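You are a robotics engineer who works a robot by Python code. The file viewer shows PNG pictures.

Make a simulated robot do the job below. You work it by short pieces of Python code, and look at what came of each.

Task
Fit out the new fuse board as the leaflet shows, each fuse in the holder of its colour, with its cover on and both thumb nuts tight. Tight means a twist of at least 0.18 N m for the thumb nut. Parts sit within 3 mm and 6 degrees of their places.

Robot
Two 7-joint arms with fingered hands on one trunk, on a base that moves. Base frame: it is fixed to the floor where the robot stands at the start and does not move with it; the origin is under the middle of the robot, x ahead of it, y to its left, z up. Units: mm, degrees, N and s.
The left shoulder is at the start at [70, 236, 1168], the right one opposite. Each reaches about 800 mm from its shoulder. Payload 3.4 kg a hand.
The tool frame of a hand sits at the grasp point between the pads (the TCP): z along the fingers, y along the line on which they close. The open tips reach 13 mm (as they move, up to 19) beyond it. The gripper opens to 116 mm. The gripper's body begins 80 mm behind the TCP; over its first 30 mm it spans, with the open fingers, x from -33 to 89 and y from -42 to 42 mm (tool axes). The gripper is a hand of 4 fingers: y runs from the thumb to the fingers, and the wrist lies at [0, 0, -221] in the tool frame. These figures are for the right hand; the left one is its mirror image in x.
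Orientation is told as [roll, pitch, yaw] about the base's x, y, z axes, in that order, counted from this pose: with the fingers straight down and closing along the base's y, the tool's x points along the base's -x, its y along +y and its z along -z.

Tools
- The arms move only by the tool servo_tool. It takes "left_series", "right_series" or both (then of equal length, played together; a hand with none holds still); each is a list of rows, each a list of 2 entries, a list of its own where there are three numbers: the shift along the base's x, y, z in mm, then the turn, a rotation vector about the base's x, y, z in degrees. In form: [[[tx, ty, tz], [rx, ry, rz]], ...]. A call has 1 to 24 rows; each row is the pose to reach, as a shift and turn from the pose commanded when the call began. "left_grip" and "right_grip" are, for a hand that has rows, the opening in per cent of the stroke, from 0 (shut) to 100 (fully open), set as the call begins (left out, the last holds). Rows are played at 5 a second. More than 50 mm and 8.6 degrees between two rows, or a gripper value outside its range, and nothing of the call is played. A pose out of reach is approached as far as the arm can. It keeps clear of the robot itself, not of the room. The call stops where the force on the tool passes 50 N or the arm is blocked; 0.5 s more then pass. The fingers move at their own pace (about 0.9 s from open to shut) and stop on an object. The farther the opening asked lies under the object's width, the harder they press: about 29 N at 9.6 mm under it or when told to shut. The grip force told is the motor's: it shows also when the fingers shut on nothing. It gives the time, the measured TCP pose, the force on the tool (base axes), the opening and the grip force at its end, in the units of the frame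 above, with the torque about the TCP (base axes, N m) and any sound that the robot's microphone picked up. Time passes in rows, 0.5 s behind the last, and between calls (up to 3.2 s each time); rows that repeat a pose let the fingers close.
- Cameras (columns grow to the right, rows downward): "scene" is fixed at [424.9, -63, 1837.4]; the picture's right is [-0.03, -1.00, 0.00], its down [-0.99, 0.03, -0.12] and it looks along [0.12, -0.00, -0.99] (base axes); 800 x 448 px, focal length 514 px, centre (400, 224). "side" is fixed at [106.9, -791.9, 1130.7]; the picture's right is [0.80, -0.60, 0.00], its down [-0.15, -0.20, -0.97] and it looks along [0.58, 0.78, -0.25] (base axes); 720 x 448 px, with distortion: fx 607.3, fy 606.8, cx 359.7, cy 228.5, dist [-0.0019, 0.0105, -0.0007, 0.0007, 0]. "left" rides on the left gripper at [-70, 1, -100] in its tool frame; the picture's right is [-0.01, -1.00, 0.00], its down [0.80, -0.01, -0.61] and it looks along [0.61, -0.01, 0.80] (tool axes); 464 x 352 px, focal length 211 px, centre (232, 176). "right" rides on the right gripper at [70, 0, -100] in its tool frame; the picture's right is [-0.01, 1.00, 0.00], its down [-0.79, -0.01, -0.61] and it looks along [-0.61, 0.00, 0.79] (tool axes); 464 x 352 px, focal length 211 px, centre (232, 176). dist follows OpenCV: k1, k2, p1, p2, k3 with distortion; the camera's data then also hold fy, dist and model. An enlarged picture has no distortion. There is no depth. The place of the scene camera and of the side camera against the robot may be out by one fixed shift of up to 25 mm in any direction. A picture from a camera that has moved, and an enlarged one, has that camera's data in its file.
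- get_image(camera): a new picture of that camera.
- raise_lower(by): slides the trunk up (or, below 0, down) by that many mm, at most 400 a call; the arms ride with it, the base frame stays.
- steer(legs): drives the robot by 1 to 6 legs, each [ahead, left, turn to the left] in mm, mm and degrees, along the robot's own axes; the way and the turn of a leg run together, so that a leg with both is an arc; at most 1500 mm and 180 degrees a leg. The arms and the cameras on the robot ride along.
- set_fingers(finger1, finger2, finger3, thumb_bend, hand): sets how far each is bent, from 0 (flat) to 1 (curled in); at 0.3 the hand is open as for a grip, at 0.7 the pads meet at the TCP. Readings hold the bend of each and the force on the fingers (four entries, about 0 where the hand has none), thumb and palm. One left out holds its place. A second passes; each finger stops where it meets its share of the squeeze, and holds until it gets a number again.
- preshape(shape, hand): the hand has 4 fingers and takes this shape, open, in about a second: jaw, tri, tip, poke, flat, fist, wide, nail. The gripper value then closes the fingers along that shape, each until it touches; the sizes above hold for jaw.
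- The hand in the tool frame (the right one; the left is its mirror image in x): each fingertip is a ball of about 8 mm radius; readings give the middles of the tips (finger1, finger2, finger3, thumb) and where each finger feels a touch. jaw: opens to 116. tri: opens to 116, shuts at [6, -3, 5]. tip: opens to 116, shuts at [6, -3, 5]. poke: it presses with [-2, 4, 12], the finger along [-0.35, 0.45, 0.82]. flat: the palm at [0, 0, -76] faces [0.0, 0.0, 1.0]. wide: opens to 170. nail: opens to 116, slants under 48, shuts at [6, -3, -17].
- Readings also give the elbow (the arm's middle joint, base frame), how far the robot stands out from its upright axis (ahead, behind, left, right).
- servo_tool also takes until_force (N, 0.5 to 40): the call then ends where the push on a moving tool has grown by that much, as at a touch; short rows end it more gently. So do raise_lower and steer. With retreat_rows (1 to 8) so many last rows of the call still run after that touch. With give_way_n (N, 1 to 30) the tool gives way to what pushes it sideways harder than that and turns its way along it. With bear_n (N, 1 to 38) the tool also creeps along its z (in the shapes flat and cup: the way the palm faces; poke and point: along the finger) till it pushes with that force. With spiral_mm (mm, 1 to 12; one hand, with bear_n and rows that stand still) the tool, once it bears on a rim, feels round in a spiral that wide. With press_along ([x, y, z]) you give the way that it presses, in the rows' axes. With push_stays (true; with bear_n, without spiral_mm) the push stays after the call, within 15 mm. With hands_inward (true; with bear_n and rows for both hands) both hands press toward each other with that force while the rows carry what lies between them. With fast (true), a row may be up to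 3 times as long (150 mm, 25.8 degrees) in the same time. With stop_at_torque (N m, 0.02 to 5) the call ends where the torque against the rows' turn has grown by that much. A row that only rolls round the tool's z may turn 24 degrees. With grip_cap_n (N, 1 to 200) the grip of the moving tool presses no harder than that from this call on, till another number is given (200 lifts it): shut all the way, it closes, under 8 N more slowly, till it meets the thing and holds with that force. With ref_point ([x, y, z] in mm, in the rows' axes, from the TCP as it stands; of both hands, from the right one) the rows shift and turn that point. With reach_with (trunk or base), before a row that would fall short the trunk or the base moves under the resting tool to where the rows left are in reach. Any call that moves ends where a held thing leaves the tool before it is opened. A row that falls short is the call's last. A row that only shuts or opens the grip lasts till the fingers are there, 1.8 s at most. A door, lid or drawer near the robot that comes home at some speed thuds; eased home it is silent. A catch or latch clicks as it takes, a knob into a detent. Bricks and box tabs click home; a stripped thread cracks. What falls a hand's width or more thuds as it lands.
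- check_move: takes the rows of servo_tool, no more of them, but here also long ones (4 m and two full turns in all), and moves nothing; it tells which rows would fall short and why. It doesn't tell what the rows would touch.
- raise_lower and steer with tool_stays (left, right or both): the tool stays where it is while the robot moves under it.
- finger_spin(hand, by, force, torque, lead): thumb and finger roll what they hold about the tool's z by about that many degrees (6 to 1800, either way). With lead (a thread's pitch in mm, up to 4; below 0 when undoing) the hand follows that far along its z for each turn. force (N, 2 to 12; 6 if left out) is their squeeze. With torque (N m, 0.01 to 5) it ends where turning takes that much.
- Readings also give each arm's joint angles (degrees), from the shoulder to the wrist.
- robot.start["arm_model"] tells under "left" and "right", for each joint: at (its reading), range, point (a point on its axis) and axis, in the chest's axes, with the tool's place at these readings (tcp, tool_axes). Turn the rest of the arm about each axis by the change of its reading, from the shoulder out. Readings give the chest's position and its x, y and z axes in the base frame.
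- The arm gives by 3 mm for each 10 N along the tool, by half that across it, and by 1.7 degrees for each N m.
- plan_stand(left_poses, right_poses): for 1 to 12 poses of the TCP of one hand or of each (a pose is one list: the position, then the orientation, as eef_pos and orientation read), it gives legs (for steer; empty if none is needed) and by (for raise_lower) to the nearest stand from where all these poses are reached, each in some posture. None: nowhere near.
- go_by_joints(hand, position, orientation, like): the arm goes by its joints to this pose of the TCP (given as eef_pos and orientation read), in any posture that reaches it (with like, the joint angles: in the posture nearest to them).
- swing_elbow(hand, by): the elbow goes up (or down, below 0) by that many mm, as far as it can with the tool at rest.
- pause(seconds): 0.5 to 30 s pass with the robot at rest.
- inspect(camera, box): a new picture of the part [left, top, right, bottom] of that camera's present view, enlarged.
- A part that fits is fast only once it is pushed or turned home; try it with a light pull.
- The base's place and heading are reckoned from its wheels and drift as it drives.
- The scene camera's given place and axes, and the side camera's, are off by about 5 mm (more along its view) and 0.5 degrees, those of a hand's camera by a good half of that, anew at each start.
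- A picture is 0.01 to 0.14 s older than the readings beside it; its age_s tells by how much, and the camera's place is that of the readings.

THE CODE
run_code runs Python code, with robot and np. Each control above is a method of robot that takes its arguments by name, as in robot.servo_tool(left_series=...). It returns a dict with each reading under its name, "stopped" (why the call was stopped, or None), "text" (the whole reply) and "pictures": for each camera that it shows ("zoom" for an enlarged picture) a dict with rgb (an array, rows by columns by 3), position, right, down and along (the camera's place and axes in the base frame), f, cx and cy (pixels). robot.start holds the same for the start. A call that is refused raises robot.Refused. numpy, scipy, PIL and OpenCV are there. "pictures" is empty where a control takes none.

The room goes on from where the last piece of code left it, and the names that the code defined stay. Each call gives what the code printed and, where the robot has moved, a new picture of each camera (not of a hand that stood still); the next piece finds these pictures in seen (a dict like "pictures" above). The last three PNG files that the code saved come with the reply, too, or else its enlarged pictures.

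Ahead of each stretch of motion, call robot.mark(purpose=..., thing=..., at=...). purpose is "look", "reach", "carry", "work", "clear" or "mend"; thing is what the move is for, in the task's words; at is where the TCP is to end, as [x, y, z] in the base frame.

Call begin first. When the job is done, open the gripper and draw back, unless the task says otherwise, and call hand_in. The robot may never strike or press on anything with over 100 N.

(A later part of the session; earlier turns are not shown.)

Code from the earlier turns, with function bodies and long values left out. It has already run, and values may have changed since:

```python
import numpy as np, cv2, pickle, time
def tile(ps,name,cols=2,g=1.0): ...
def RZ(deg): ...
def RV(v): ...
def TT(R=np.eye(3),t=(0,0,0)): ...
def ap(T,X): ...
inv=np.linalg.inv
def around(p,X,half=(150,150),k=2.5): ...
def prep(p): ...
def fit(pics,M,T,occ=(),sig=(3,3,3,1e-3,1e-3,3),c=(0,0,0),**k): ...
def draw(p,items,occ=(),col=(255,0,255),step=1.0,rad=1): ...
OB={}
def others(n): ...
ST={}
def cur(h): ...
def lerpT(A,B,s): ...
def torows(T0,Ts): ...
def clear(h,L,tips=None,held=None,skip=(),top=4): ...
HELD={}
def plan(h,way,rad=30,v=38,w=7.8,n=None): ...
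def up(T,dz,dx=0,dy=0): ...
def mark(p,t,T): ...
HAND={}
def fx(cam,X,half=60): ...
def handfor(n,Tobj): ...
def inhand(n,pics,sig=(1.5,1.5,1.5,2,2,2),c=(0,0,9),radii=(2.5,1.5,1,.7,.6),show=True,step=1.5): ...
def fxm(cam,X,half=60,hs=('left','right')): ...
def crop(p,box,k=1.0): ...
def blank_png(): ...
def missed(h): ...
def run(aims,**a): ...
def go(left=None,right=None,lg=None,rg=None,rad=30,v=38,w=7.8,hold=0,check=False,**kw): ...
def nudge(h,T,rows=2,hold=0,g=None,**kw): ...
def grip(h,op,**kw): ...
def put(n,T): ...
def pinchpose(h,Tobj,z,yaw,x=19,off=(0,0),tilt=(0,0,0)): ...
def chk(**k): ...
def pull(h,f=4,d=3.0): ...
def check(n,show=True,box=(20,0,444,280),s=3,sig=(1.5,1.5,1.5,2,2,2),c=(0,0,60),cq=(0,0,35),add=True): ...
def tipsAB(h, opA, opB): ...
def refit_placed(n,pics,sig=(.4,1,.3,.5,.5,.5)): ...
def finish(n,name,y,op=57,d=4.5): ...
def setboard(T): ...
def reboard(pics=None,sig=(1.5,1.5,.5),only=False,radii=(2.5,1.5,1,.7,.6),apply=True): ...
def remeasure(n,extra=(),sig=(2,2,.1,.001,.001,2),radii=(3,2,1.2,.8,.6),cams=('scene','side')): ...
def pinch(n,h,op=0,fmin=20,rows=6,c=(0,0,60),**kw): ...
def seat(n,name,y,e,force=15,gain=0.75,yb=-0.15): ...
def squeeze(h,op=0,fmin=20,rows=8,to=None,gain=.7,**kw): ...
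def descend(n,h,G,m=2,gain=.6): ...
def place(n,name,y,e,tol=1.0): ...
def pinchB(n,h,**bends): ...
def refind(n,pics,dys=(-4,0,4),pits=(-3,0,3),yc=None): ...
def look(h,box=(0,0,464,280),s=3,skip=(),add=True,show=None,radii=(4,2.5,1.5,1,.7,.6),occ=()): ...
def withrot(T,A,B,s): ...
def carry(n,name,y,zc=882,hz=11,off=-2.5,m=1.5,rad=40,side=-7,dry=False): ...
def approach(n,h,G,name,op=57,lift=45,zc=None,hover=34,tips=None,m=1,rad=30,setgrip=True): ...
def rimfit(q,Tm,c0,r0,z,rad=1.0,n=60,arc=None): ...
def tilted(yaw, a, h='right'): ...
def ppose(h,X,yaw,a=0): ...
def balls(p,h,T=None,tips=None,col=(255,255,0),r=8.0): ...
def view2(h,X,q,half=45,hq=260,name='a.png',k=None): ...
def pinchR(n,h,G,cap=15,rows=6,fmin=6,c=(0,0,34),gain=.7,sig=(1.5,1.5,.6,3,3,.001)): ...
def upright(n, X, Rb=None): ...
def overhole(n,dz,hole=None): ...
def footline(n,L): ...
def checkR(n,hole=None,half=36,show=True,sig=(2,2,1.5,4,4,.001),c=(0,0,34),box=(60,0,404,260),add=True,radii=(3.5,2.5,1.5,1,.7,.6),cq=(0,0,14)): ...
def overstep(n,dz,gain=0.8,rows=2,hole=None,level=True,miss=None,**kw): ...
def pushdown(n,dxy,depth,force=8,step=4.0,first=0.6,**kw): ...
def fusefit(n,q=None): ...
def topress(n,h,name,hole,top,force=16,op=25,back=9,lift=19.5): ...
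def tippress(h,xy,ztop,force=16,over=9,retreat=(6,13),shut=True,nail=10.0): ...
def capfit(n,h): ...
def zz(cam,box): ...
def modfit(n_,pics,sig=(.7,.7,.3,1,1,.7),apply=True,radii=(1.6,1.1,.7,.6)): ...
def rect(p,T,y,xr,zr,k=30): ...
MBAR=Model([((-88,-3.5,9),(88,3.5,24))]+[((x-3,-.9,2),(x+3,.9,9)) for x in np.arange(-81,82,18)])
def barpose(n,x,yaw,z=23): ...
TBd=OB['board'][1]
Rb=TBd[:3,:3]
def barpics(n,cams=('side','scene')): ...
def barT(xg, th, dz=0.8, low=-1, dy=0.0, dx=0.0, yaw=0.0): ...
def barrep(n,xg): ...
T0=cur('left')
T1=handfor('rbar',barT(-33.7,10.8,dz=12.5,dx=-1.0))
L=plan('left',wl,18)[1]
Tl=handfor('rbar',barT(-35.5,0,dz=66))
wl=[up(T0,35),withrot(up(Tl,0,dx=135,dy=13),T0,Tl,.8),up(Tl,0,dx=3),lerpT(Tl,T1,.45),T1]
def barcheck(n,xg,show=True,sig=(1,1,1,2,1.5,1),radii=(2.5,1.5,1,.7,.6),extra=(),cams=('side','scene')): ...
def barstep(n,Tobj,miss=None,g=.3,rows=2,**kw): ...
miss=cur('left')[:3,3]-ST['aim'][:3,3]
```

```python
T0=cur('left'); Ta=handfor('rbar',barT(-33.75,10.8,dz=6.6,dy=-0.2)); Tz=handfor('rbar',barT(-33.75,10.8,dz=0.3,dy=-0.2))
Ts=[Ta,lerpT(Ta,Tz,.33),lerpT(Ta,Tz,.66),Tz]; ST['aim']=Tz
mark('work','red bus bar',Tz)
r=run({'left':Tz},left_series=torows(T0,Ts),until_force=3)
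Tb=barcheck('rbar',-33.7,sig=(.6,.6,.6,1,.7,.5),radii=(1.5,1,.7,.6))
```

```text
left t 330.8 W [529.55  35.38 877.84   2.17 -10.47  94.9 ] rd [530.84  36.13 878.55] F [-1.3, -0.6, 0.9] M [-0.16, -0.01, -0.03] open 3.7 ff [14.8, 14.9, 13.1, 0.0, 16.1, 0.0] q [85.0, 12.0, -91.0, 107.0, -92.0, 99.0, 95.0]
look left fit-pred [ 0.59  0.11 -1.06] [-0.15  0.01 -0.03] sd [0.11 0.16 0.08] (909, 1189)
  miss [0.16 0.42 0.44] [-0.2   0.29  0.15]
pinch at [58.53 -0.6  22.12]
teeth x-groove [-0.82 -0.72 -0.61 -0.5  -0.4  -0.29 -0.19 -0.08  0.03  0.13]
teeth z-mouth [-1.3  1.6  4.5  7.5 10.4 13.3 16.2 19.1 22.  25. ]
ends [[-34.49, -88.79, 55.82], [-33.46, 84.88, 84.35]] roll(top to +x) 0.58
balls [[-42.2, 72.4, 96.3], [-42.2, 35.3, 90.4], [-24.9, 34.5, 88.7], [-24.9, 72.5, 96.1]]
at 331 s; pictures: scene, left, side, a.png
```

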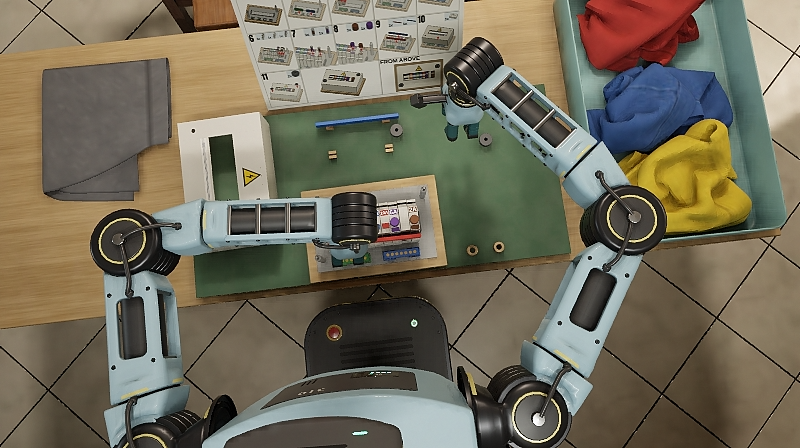

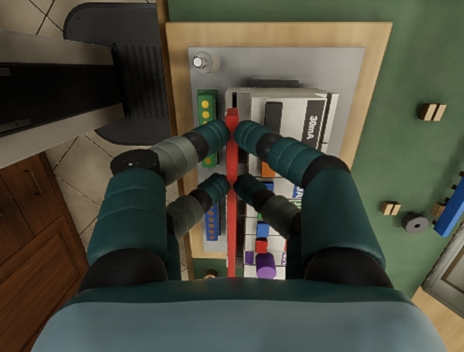

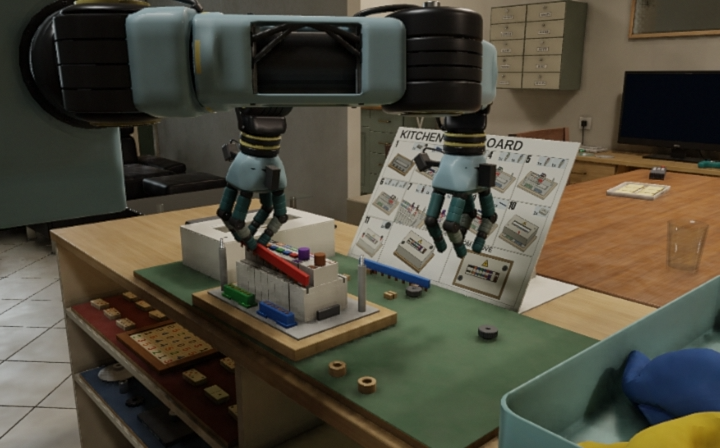

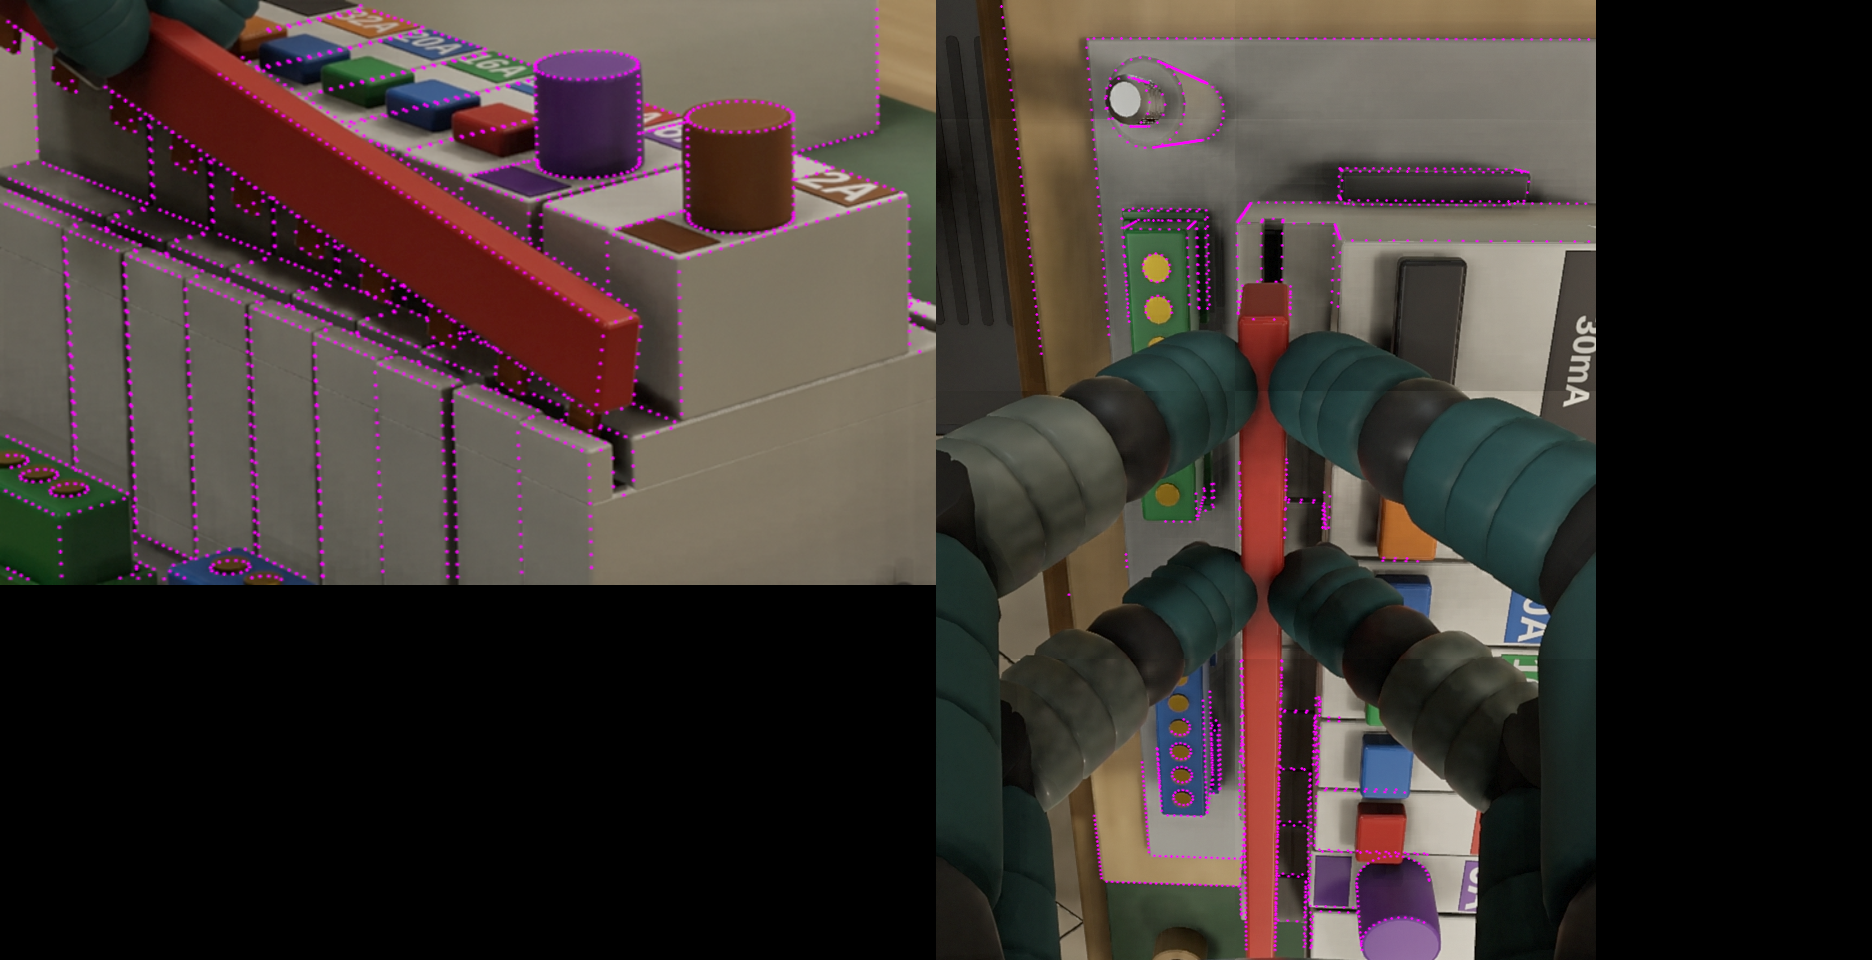

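```python
X=ap(TBd,[-33.7,-70,54]); p=fx('side',X,20); p2=fx('scene',X,28)
its=[tuple(v) for k,v in OB.items()]
pp=crop(p,(0,0,720,450),1.3); 
tile([pp,draw(pp,[tuple(OB['rbar'])],[v for k,v in OB.items() if k!='rbar'],step=1)],'a.png',g=.5)
tile([p2,draw(p2,its,step=1.5)],'b.png',g=.7)
print(OB['hB'][0].boxes)
```

```text
[(array([-40.  ,  -8.75,   0.  ]), array([-18.5 ,   8.75,   5.5 ])), (array([18.5 , -8.75,  0.  ]), array([40.  ,  8.75,  5.5 ])), (array([-40.  ,  -8.75,   5.  ]), array([40.  ,  8.75, 40.3 ])), (array([-40.  ,  -8.75,  40.  ]), array([-35.6 ,   8.75,  48.6 ])), (array([35.6 , -8.75, 40.  ]), array([40.  ,  8.75, 48.6 ])), (array([-31.8 ,  -8.75,  40.  ]), array([31.8 ,  8.75, 48.6 ])), (array([-22.5 ,  -8.75,  48.  ]), array([22.5 ,  8.75, 74.7 ]))]
at 331 s; pictures: a.png, b.png
```

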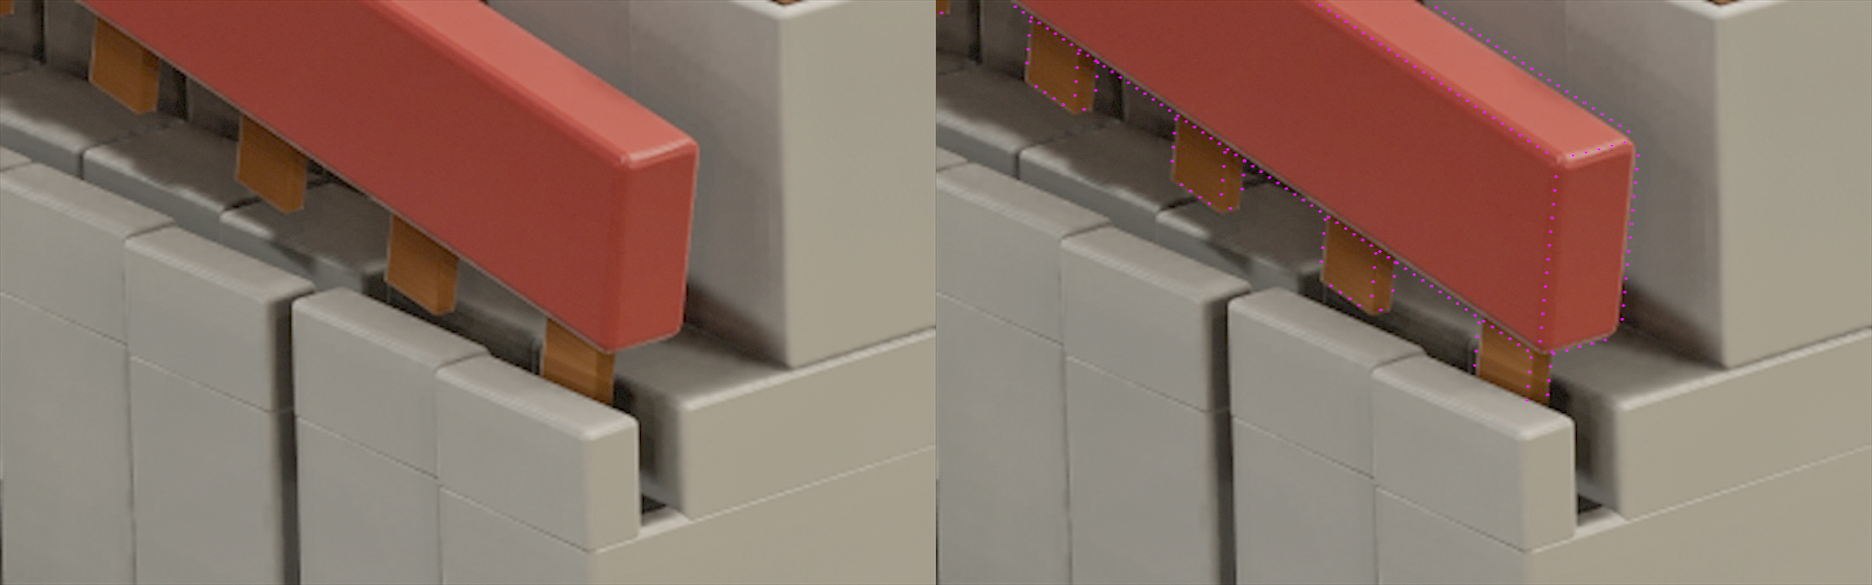

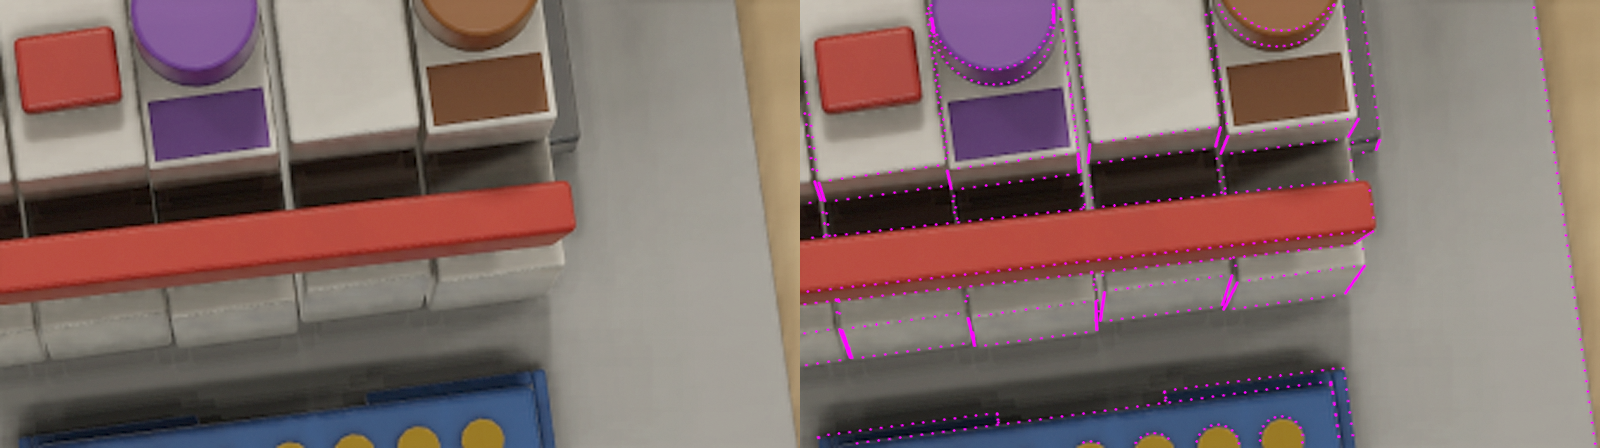

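```python
T0=cur('left'); pc=ap(T0,[0,0,4.5])
def rotabout(T,v,X): return TT(t=X)@TT(RV(v))@TT(t=-np.asarray(X))@T
T1=rotabout(T0,[0,0,0.42],pc)
r=nudge('left',T1,2)
Tb=barcheck('rbar',-33.7,sig=(.6,.6,.6,1,1.5,.5),radii=(3.5,2.5,1.5,1,.7,.6))
```

```text
left t 331.5 W [529.72  35.8  878.28   2.48 -10.3   95.42] rd [529.54  36.63 877.55] F [-0.1, 0.4, -0.6] M [-0.06, 0.03, -0.04] open 3.7 ff [15.7, 13.8, 13.4, 0.0, 16.0, 0.0] q [85.0, 12.0, -91.0, 107.0, -93.0, 100.0, 95.0]
look left fit-pred [ 0.48  0.79 -0.21] [-0.04 -0.03 -0.05] sd [0.11 0.16 0.08] (910, 1194)
  miss [ 0.12  0.25 -1.07] [ 0.35  0.   -0.21]
pinch at [58.46 -0.54 22.25]
teeth x-groove [0.38 0.37 0.36 0.35 0.34 0.33 0.32 0.31 0.3  0.29]
teeth z-mouth [-5.3 -2.   1.3  4.6  7.9 11.2 14.4 17.7 21.  24.3]
ends [[-33.28, -87.64, 51.68], [-33.38, 85.4, 83.82]] roll(top to +x) 0.3
balls [[-42.1, 72.6, 95.4], [-42.0, 35.5, 89.2], [-24.7, 34.9, 87.5], [-25.0, 72.3, 95.6]]
at 331 s; pictures: scene, side, a.png
```

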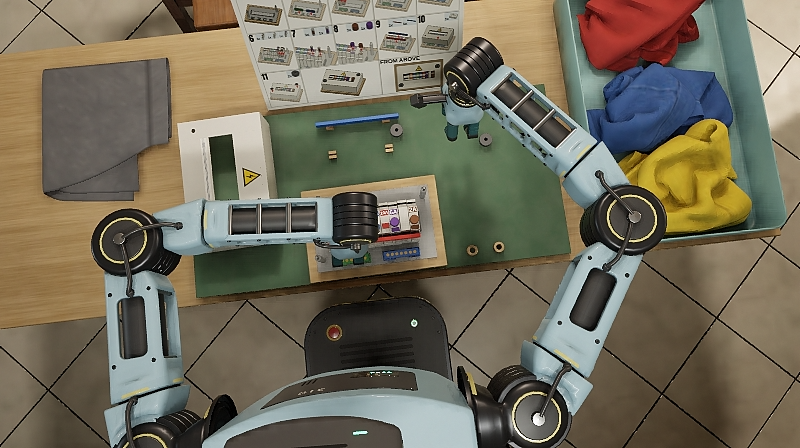

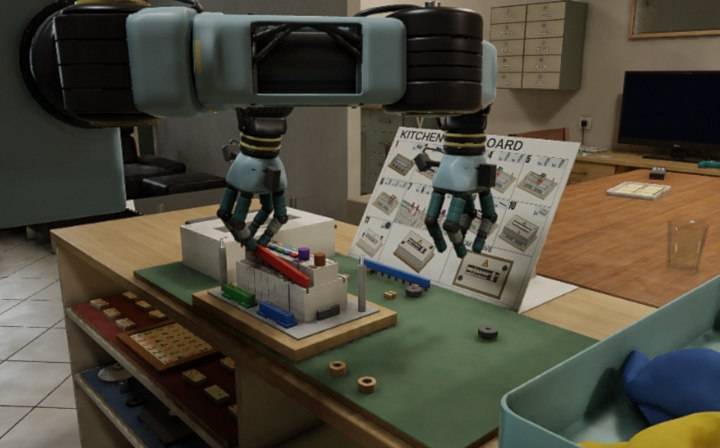

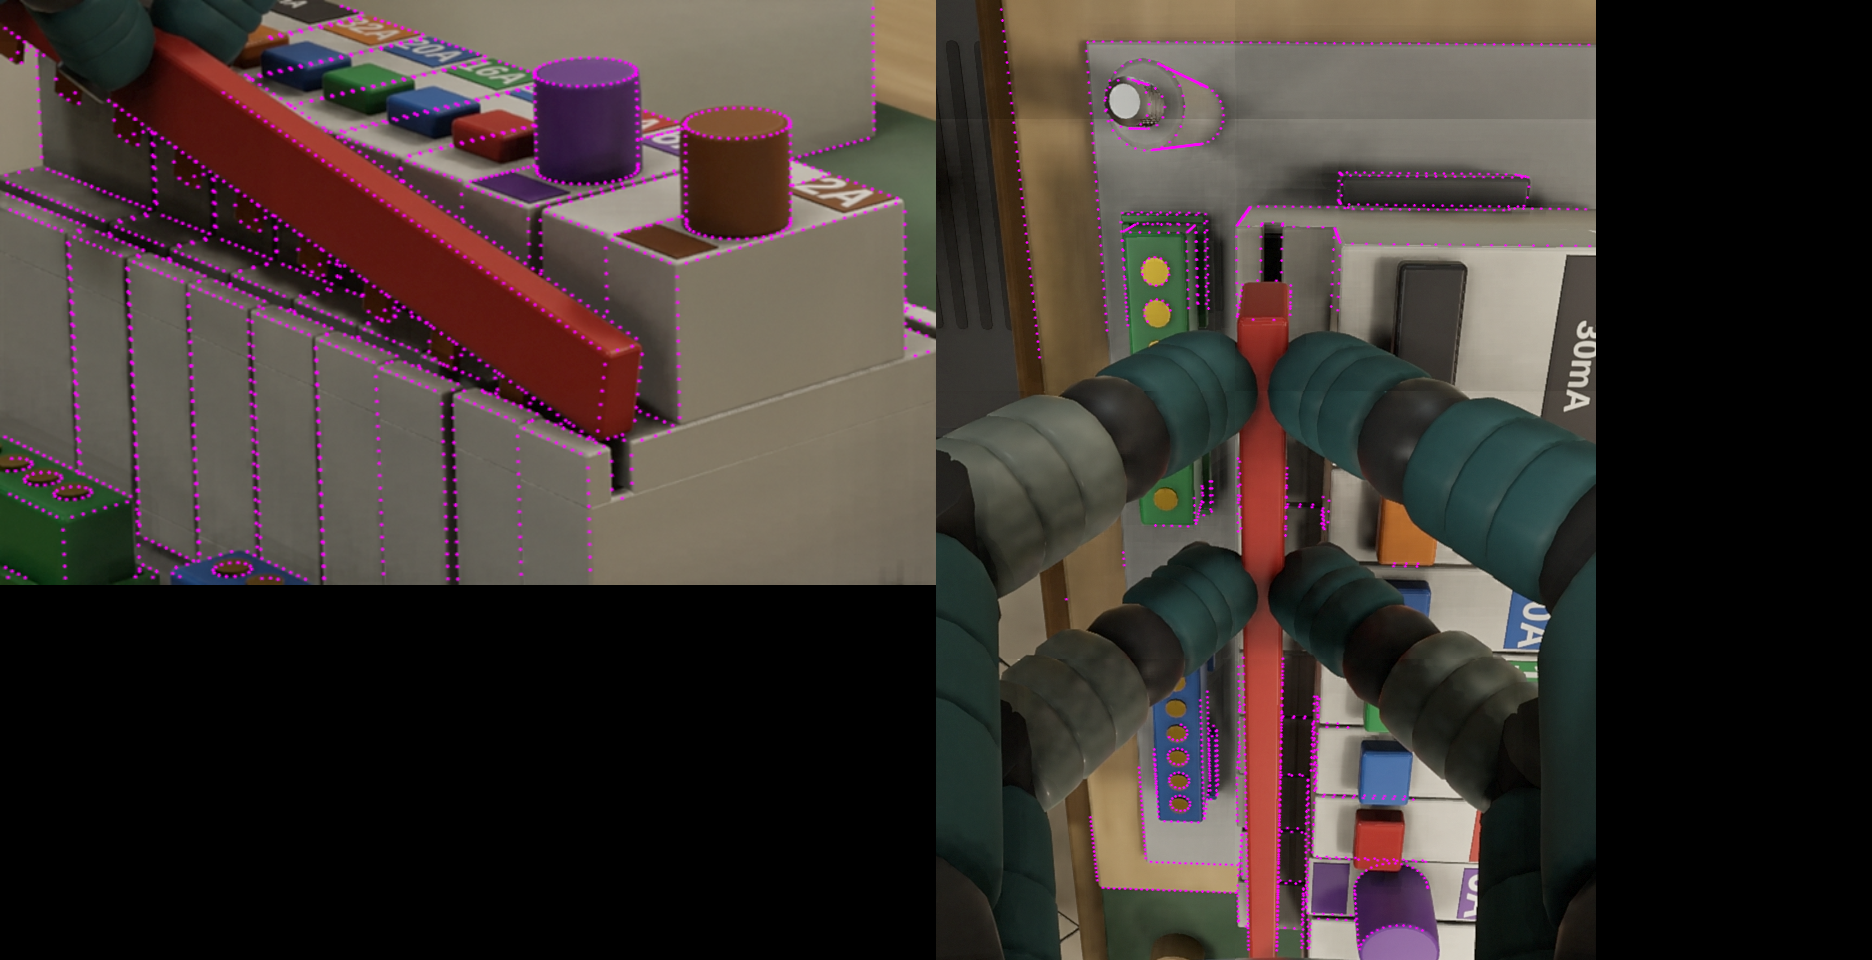

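```python
T0=cur('left'); pc=ap(T0,[0,0,4.5])
T1=TT(t=Rb@[-0.3,-0.1,0.3])@rotabout(T0,Rb@[0.25,0,-0.08],pc)
r=nudge('left',T1,1)
Tb=barcheck('rbar',-33.7,sig=(.6,.6,.6,1,.8,.5),radii=(1.5,1,.7,.6),show=False)
```

```text
left t 331.7 W [529.55  35.9  877.51   2.45 -10.9   95.14] rd [529.34  36.63 877.45] F [-0.2, 0.6, -0.1] M [-0.07, 0.01, 0.0] open 3.7 ff [15.7, 13.7, 13.5, 0.0, 15.9, 0.0] q [85.0, 12.0, -91.0, 107.0, -93.0, 99.0, 95.0]
look left fit-pred [ 0.42  0.8  -0.27] [-0.04 -0.03 -0.05] sd [0.11 0.16 0.08] (913, 1194)
  miss [ 0.17  0.12 -0.34] [-0.26 -0.03  0.09]
pinch at [58.43 -0.54 22.31]
teeth x-groove [0.36 0.33 0.31 0.28 0.25 0.23 0.2  0.17 0.15 0.12]
teeth z-mouth [-5.3 -2.   1.3  4.5  7.8 11.1 14.4 17.6 20.9 24.2]
ends [[-33.28, -87.64, 51.66], [-33.54, 85.42, 83.7]] roll(top to +x) 0.38
balls [[-42.2, 72.6, 95.3], [-42.1, 35.5, 89.1], [-24.8, 34.9, 87.5], [-25.1, 72.3, 95.6]]
at 332 s; pictures: scene, side, z.png
```

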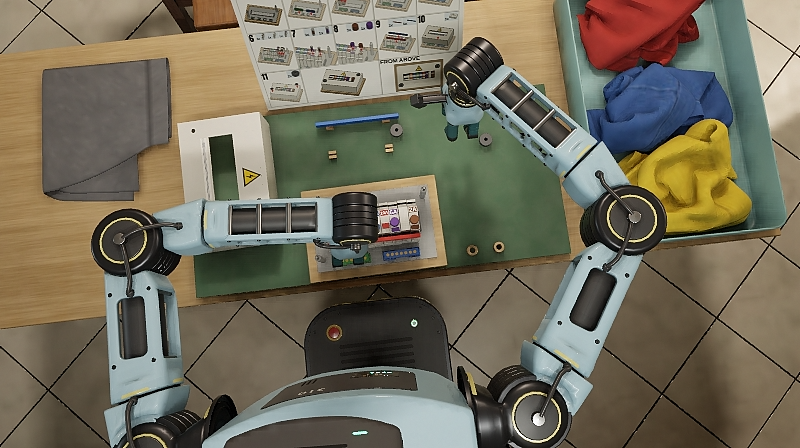

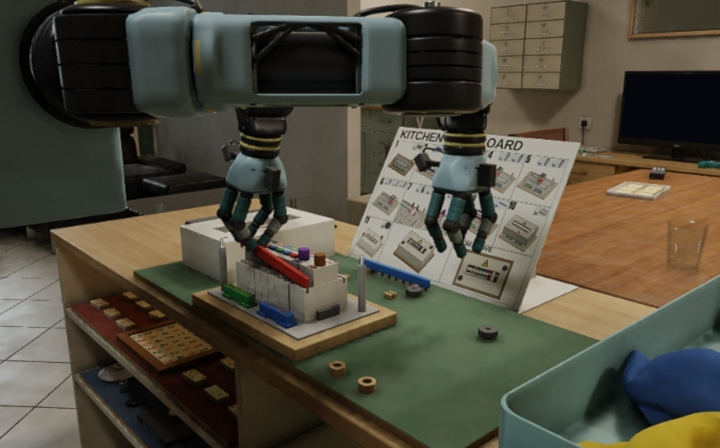

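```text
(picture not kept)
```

```python
Tb=barcheck('rbar',-33.7,sig=(.6,.6,.6,1,.8,.5),radii=(1.5,1,.7,.6),show=False)
pics=[fxm('side',ap(TBd,[0,-60,45]),60),fxm('scene',ap(TBd,[0,-60,60]),50)]
for p in pics: prep(p)
for n_ in('red','hP','blank','hB'): modfit(n_,pics,sig=(.5,.5,.2,.8,.6,.5),radii=(1.4,1,.7,.6),apply=False)
X=ap(TBd,[-33.7,-70,54]); p=fx('side',X,20); pp=crop(p,(0,0,720,450),1.3)
tile([pp,draw(pp,[tuple(OB['rbar'])],[v for k,v in OB.items() if k!='rbar'],step=1)],'a.png',g=.5)
```

```text
look left fit-pred [ 0.42  0.8  -0.27] [-0.03 -0.03 -0.05] sd [0.11 0.16 0.08] (917, 1197)
  miss [ 0.16  0.12 -0.34] [-0.26 -0.03  0.09]
pinch at [58.42 -0.53 22.32]
teeth x-groove [0.36 0.33 0.31 0.28 0.25 0.23 0.2  0.18 0.15 0.12]
teeth z-mouth [-5.3 -2.   1.3  4.5  7.8 11.1 14.4 17.6 20.9 24.2]
ends [[-33.29, -87.64, 51.66], [-33.54, 85.42, 83.7]] roll(top to +x) 0.38
balls [[-42.2, 72.6, 95.3], [-42.1, 35.5, 89.1], [-24.8, 34.8, 87.5], [-25.1, 72.3, 95.6]]
red     [ -0.   -27.33   2.95  -0.07  -0.06   0.26] nose@72 x [-22.57  22.43] y [-36.  -18.5] groove -0.05 [(132, 155), (200, 352)]
hP      [ -0.6  -45.14   2.78  -0.52  -0.11   0.03] nose@72 x [-23.23  21.77] y [-53.26 -35.76] groove -0.69 [(135, 162), (170, 372)]
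blank   [  0.71 -63.1    2.87   0.49  -0.32   0.09] nose@72 x [-22.17  22.83] y [-72.44 -54.94] groove 0.44 [(139, 141), (257, 460)]
hB      [  0.07 -80.65   3.11   0.95  -0.8    0.05] nose@72 x [-23.4  21.6] y [-90.55 -73.05] groove -0.61 [(345, 373), (190, 360)]
at 332 s; pictures: z.png, a.png
```

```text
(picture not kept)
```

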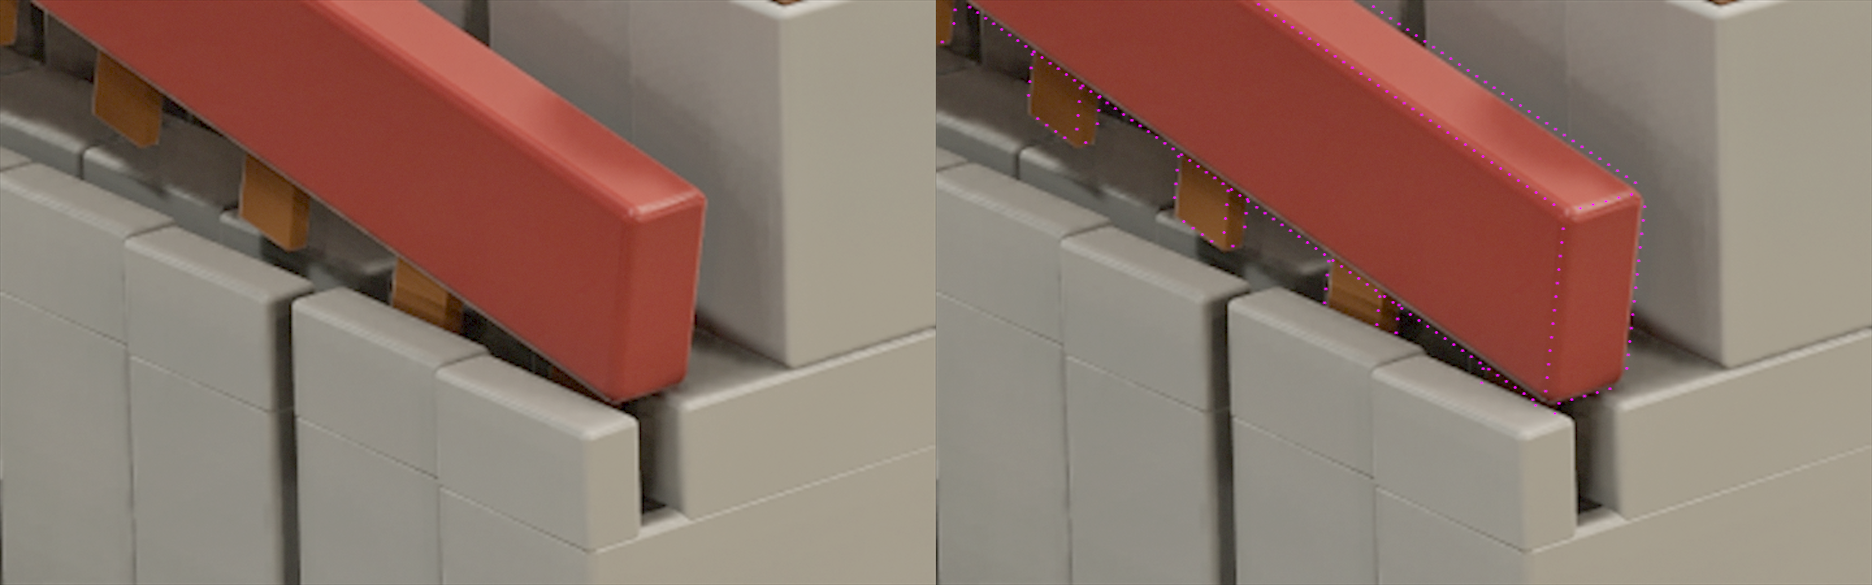

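```python
T0=cur('left'); pc=ap(T0,[0,0,4.5])
T1=TT(t=Rb@[-0.12,0,0.2])@rotabout(T0,Rb@[0,0,-0.26],pc)
r=nudge('left',T1,2)
Tb=barcheck('rbar',-33.7,sig=(.6,.6,.6,1,.8,.5),radii=(1.5,1,.7,.6),show=False)
```

```text
left t 332.4 W [529.59  36.01 877.37   2.44 -10.64  94.97] rd [529.14  35.53 878.65] F [0.2, 0.0, 0.3] M [-0.01, 0.01, 0.0] open 3.7 ff [15.8, 13.5, 13.4, 0.0, 15.9, 0.0] q [85.0, 12.0, -91.0, 107.0, -93.0, 100.0, 95.0]
look left fit-pred [ 0.73 -0.97  0.53] [-0.23  0.01  0.1 ] sd [0.11 0.16 0.08] (930, 1192)
  miss [ 0.16 -0.53  0.2 ] [0.02 0.01 0.25]
pinch at [58.43 -0.54 22.34]
teeth x-groove [0.35 0.33 0.3  0.28 0.25 0.23 0.2  0.17 0.15 0.12]
teeth z-mouth [-5.2 -1.9  1.4  4.7  8.  11.4 14.7 18.  21.3 24.6]
ends [[-33.3, -88.09, 51.7], [-33.55, 84.89, 84.15]] roll(top to +x) 0.32
balls [[-42.2, 72.0, 95.7], [-42.1, 34.9, 89.5], [-24.9, 34.3, 87.9], [-25.1, 71.8, 96.0]]
at 332 s; pictures: scene, side, z.png
```

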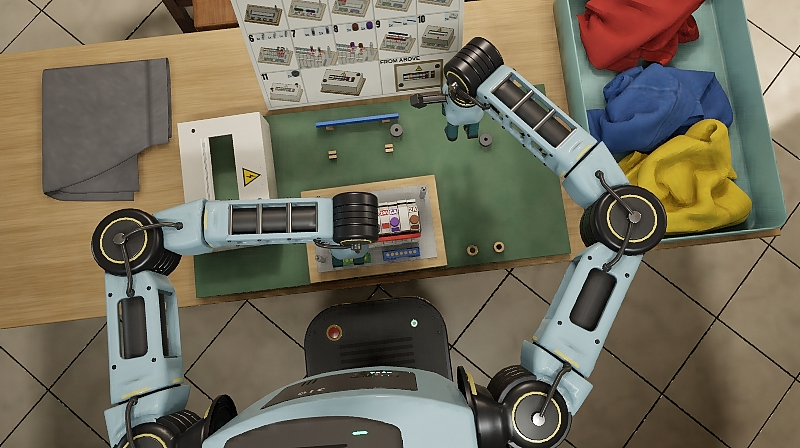

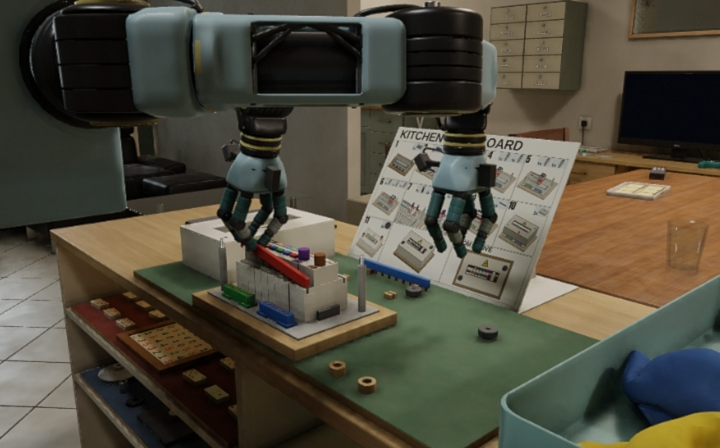

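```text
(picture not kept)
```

```python
T0=cur('left'); pc=ap(T0,[0,0,4.5])
T1=TT(t=Rb@[-0.2,0,0.0])@rotabout(T0,Rb@[0,0,-0.3],pc)
r=nudge('left',T1,2)
Tb=barcheck('rbar',-33.7,sig=(.6,.6,.6,1,.8,.5),radii=(1.5,1,.7,.6),show=False)
```

```text
left t 333.2 W [529.54  35.46 877.57   2.45 -10.65  94.92] rd [529.44  35.63 878.25] F [0.3, 0.1, 0.3] M [-0.05, 0.01, -0.03] open 3.7 ff [15.9, 13.6, 13.8, 0.0, 15.7, 0.1] q [85.0, 12.0, -92.0, 107.0, -93.0, 99.0, 95.0]
look left fit-pred [0.49 0.09 0.29] [-0.19 -0.07  0.01] sd [0.11 0.16 0.08] (938, 1204)
  miss [ 0.56  0.09 -0.3 ] [ 0.   -0.46 -0.18]
pinch at [58.51 -0.52 22.33]
teeth x-groove [0.35 0.41 0.47 0.53 0.58 0.64 0.7  0.76 0.82 0.87]
teeth z-mouth [-5.3 -2.   1.3  4.6  7.9 11.1 14.4 17.7 21.  24.3]
ends [[-33.41, -88.22, 51.68], [-32.84, 84.83, 83.78]] roll(top to +x) -0.32
balls [[-41.7, 72.2, 95.3], [-41.8, 35.0, 89.2], [-24.6, 34.3, 87.7], [-24.6, 71.7, 95.7]]
at 333 s; pictures: scene, side, z.png
```

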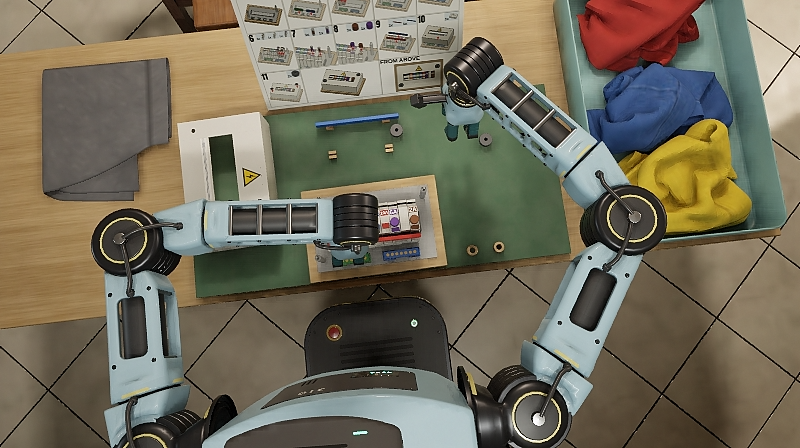

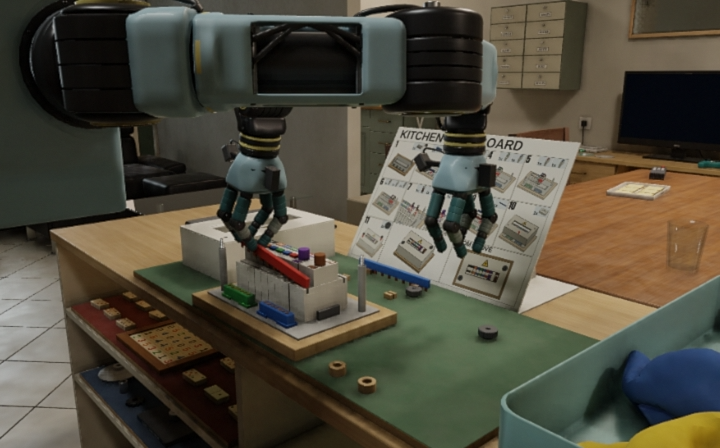

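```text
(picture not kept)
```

```python
T0=cur('left'); pc=ap(T0,[0,0,4.5])
T1=TT(t=Rb@[-0.75,0,0.4])@rotabout(T0,Rb@[-0.35,0,0],pc)
r=nudge('left',T1,2)
Tb=barcheck('rbar',-33.7,sig=(.8,.6,.6,1,.8,.6),radii=(1.8,1.3,1,.7,.6),show=False)
```

```text
left t 334.0 W [529.35  35.5  877.68   1.98 -10.27  94.83] rd [529.44  36.53 877.65] F [-0.6, -0.8, 0.1] M [-0.04, -0.01, 0.06] open 3.7 ff [16.2, 13.3, 14.1, 0.0, 15.6, 0.1] q [85.0, 12.0, -92.0, 107.0, -93.0, 100.0, 96.0]
look left fit-pred [ 0.96 -0.3  -1.17] [-0.15 -0.15  0.03] sd [0.11 0.16 0.08] (916, 1201)
  miss [-0.68  0.63  0.04] [0.38 0.15 0.13]
pinch at [58.49 -0.44 22.35]
teeth x-groove [-0.09 -0.14 -0.2  -0.25 -0.31 -0.36 -0.42 -0.47 -0.53 -0.59]
teeth z-mouth [-5.2 -1.9  1.4  4.8  8.1 11.4 14.8 18.1 21.5 24.8]
ends [[-33.8, -87.35, 51.69], [-34.34, 85.6, 84.31]] roll(top to +x) -0.24
balls [[-43.1, 72.9, 95.8], [-43.2, 35.8, 89.6], [-25.9, 35.0, 88.1], [-26.0, 72.5, 96.2]]
at 334 s; pictures: scene, side, z.png
```

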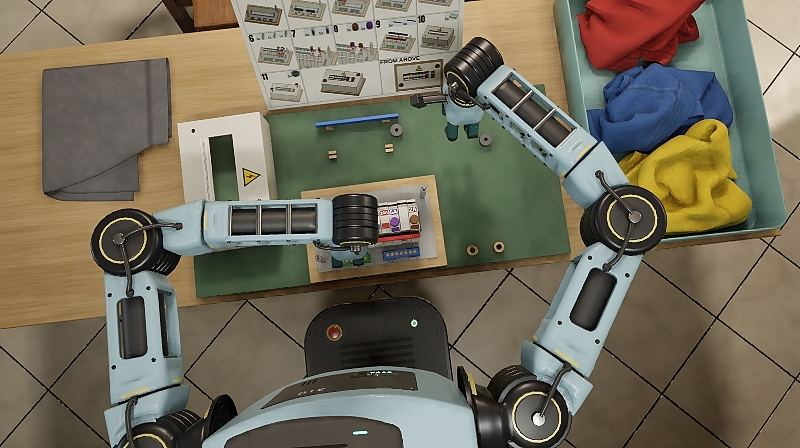

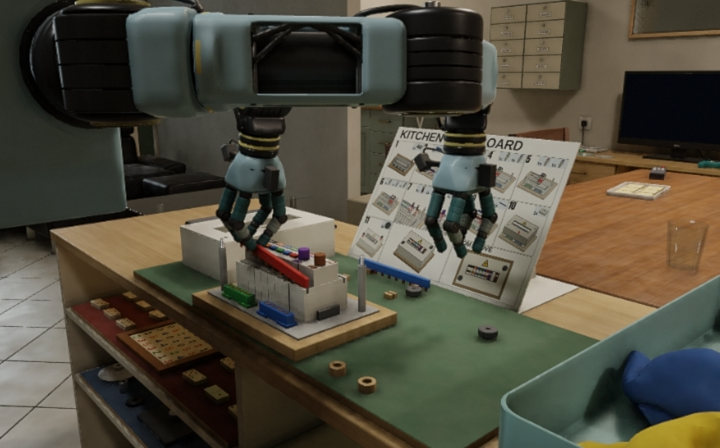

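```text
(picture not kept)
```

```python
r=grip('left',9.0)
print(r['text'][-200:],r['left_fingertips'])
put('rbar',barT(-33.7,0,dz=1.0))
def barfree(n,xg,h=None,radii=(3.5,2.5,1.5,1,.7,.6),show=True):
    ps_=barpics(n); pics=list(ps_)
    if h: q=look(h,box=(20,0,444,290),s=4,add=False,skip=[n]); pics.append(q)
    T,sd,info=fit(pics,MBAR,OB[n][1],others(n),sig=(1,1.5,1.5,3,1.5,.7),c=(0,0,9),radii=radii,step=1.5); OB[n][1]=T; print(info); barrep(n,xg)
    if show:
        its=[tuple(v) for k,v in OB.items()]
        tile([ps_[0],ps_[1],draw(ps_[0],its,step=2),draw(ps_[1],its,step=2)],'a.png',g=.7)
barfree('rbar',-33.7,'left')
```

```text
left t 334.8 W [528.67  36.13 877.73   2.1  -10.66  94.94] rd [529.44  36.73 877.15] F [0.05, -0.12, -0.24] M [0.02, 0.01, -0.01] open 7.0 ff [0.2, 0.1, 0.2, 0.0, 0.1, 0.0] q [85.0, 13.0, -91.0, 108.0, -93.0, 99.0, 95.0]
93.8, 7.6, 5.0]
stands out: [607.0, 263.0, 318.0, 468.0]
chest position: [195.1, 6.4, 1134.1]
chest axes: [[0.9963, 0.0854, -0.0031], [-0.0854, 0.9963, 0.0009], [0.0032, -0.0007, 1.0]]
stops so far: 1 [[-18.9, 12.8, 5.1], [19.0, 11.7, 4.3], [19.1, -11.1, 4.2], [-19.7, -9.5, 3.3]]
look left fit-pred [ 2.24 -0.75 -0.58] [-0.09 -0.08  0.06] sd [0.11 0.16 0.07] (1017, 1415)
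[(147, 359, 0.07), (170, 380, 0.13), (46, 81, 0.18), (107, 178, 0.19), (187, 287, 0.16)]
teeth x-groove [ 0.15  0.03 -0.09 -0.22 -0.34 -0.46 -0.58 -0.7  -0.82 -0.95]
teeth z-mouth [-5.8 -5.7 -5.6 -5.5 -5.5 -5.4 -5.3 -5.2 -5.1 -5. ]
ends [[-33.65, -88.73, 52.53], [-34.84, 87.27, 53.34]] roll(top to +x) -1.18
at 335 s; pictures: scene, left, side, a.png
```

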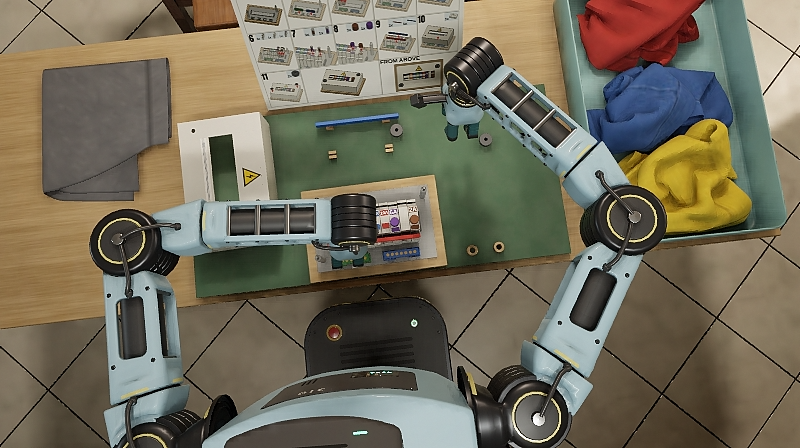

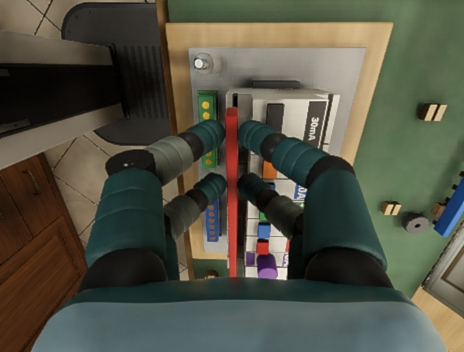

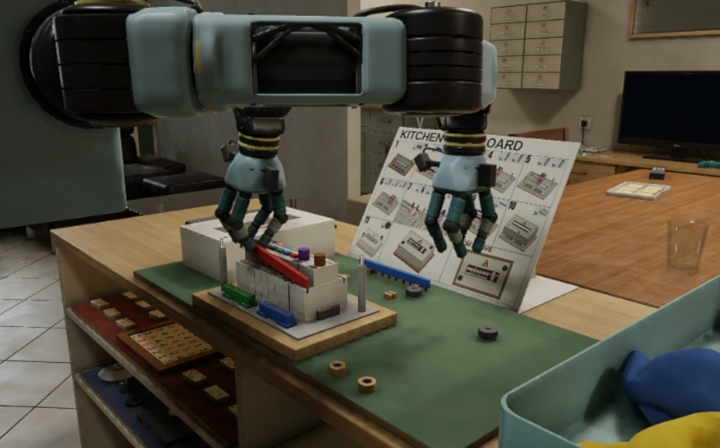

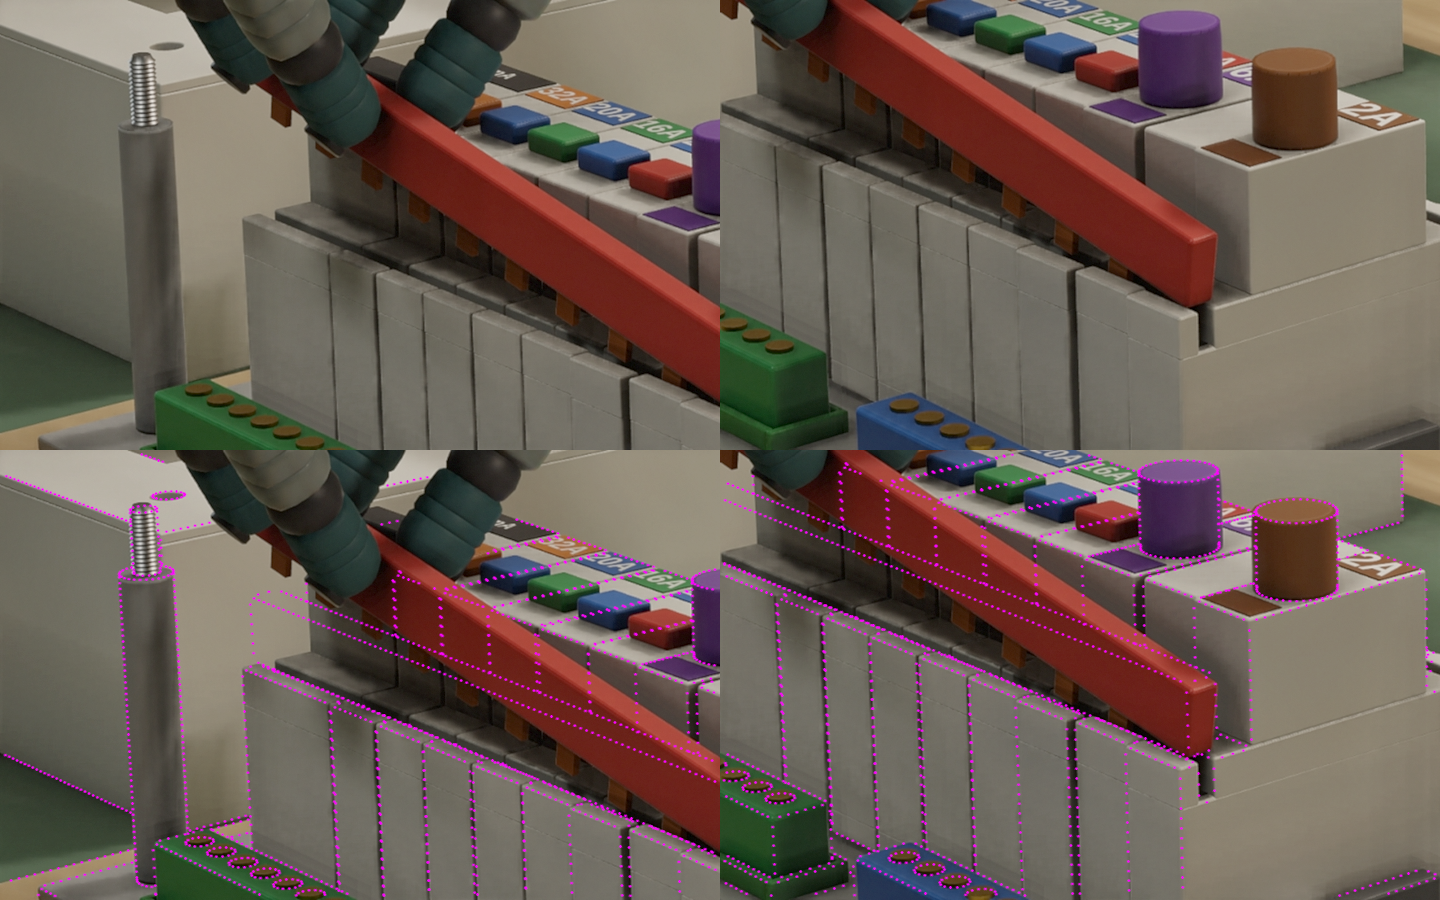

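```python
OB['rbar'][1]=barT(-33.9,10.6,dz=0.3,dy=0.6)
barfree('rbar',-33.7,'left',radii=(2,1.5,1,.7,.6),show=False); blank_png()
```

```text
look left fit-pred [ 2.24 -0.76 -0.57] [-0.08 -0.08  0.07] sd [0.11 0.16 0.07] (1020, 1415)
[(223, 266, 0.22), (279, 337, 0.21), (78, 84, 0.16), (162, 183, 0.13), (259, 284, 0.09)]
teeth x-groove [-0.02 -0.09 -0.15 -0.22 -0.29 -0.36 -0.42 -0.49 -0.56 -0.62]
teeth z-mouth [-5.4 -2.2  1.   4.2  7.4 10.5 13.7 16.9 20.1 23.3]
ends [[-33.77, -87.36, 51.6], [-34.43, 85.86, 82.78]] roll(top to +x) -0.65
at 335 s; pictures: z.png
```

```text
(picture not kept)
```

```python
r=grip('left',14.0)
print(r['text'][-100:],r['left_fingertips'])
OB['rbar'][1]=barT(-33.7,0,dz=1.0)
barfree('rbar',-33.7,'left')
```

```text
left t 335.7 W [528.66  36.39 877.18   2.2  -10.21  94.93] rd [529.44  36.73 877.25] F [-0.06, -0.18, -0.35] M [-0.01, 0.02, 0.01] open 14.0 ff [0.0, 0.1, 0.2, 0.1, 0.1, 0.1] q [85.0, 13.0, -91.0, 108.0, -93.0, 99.0, 95.0]
axes: [[0.9963, 0.0854, -0.0031], [-0.0854, 0.9963, 0.0009], [0.0032, -0.0006, 1.0]]
stops so far: 1 [[-18.8, 13.4, 4.8], [19.0, 14.4, 3.7], [18.1, -14.0, 4.2], [-19.6, -15.2, 3.8]]
look left fit-pred [ 2.31 -0.72 -0.53] [-0.08 -0.08  0.08] sd [0.1  0.15 0.07] (1040, 1514)
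[(294, 361, 0.11), (309, 381, 0.12), (77, 84, 0.22), (137, 180, 0.25), (318, 350, 0.05)]
teeth x-groove [ 0.15  0.08  0.01 -0.06 -0.13 -0.2  -0.27 -0.34 -0.41 -0.48]
teeth z-mouth [-5.5 -5.5 -5.5 -5.5 -5.6 -5.6 -5.6 -5.6 -5.6 -5.6]
ends [[-33.49, -87.7, 52.87], [-34.18, 88.3, 52.7]] roll(top to +x) 0.24
at 336 s; pictures: scene, left, side, a.png
```

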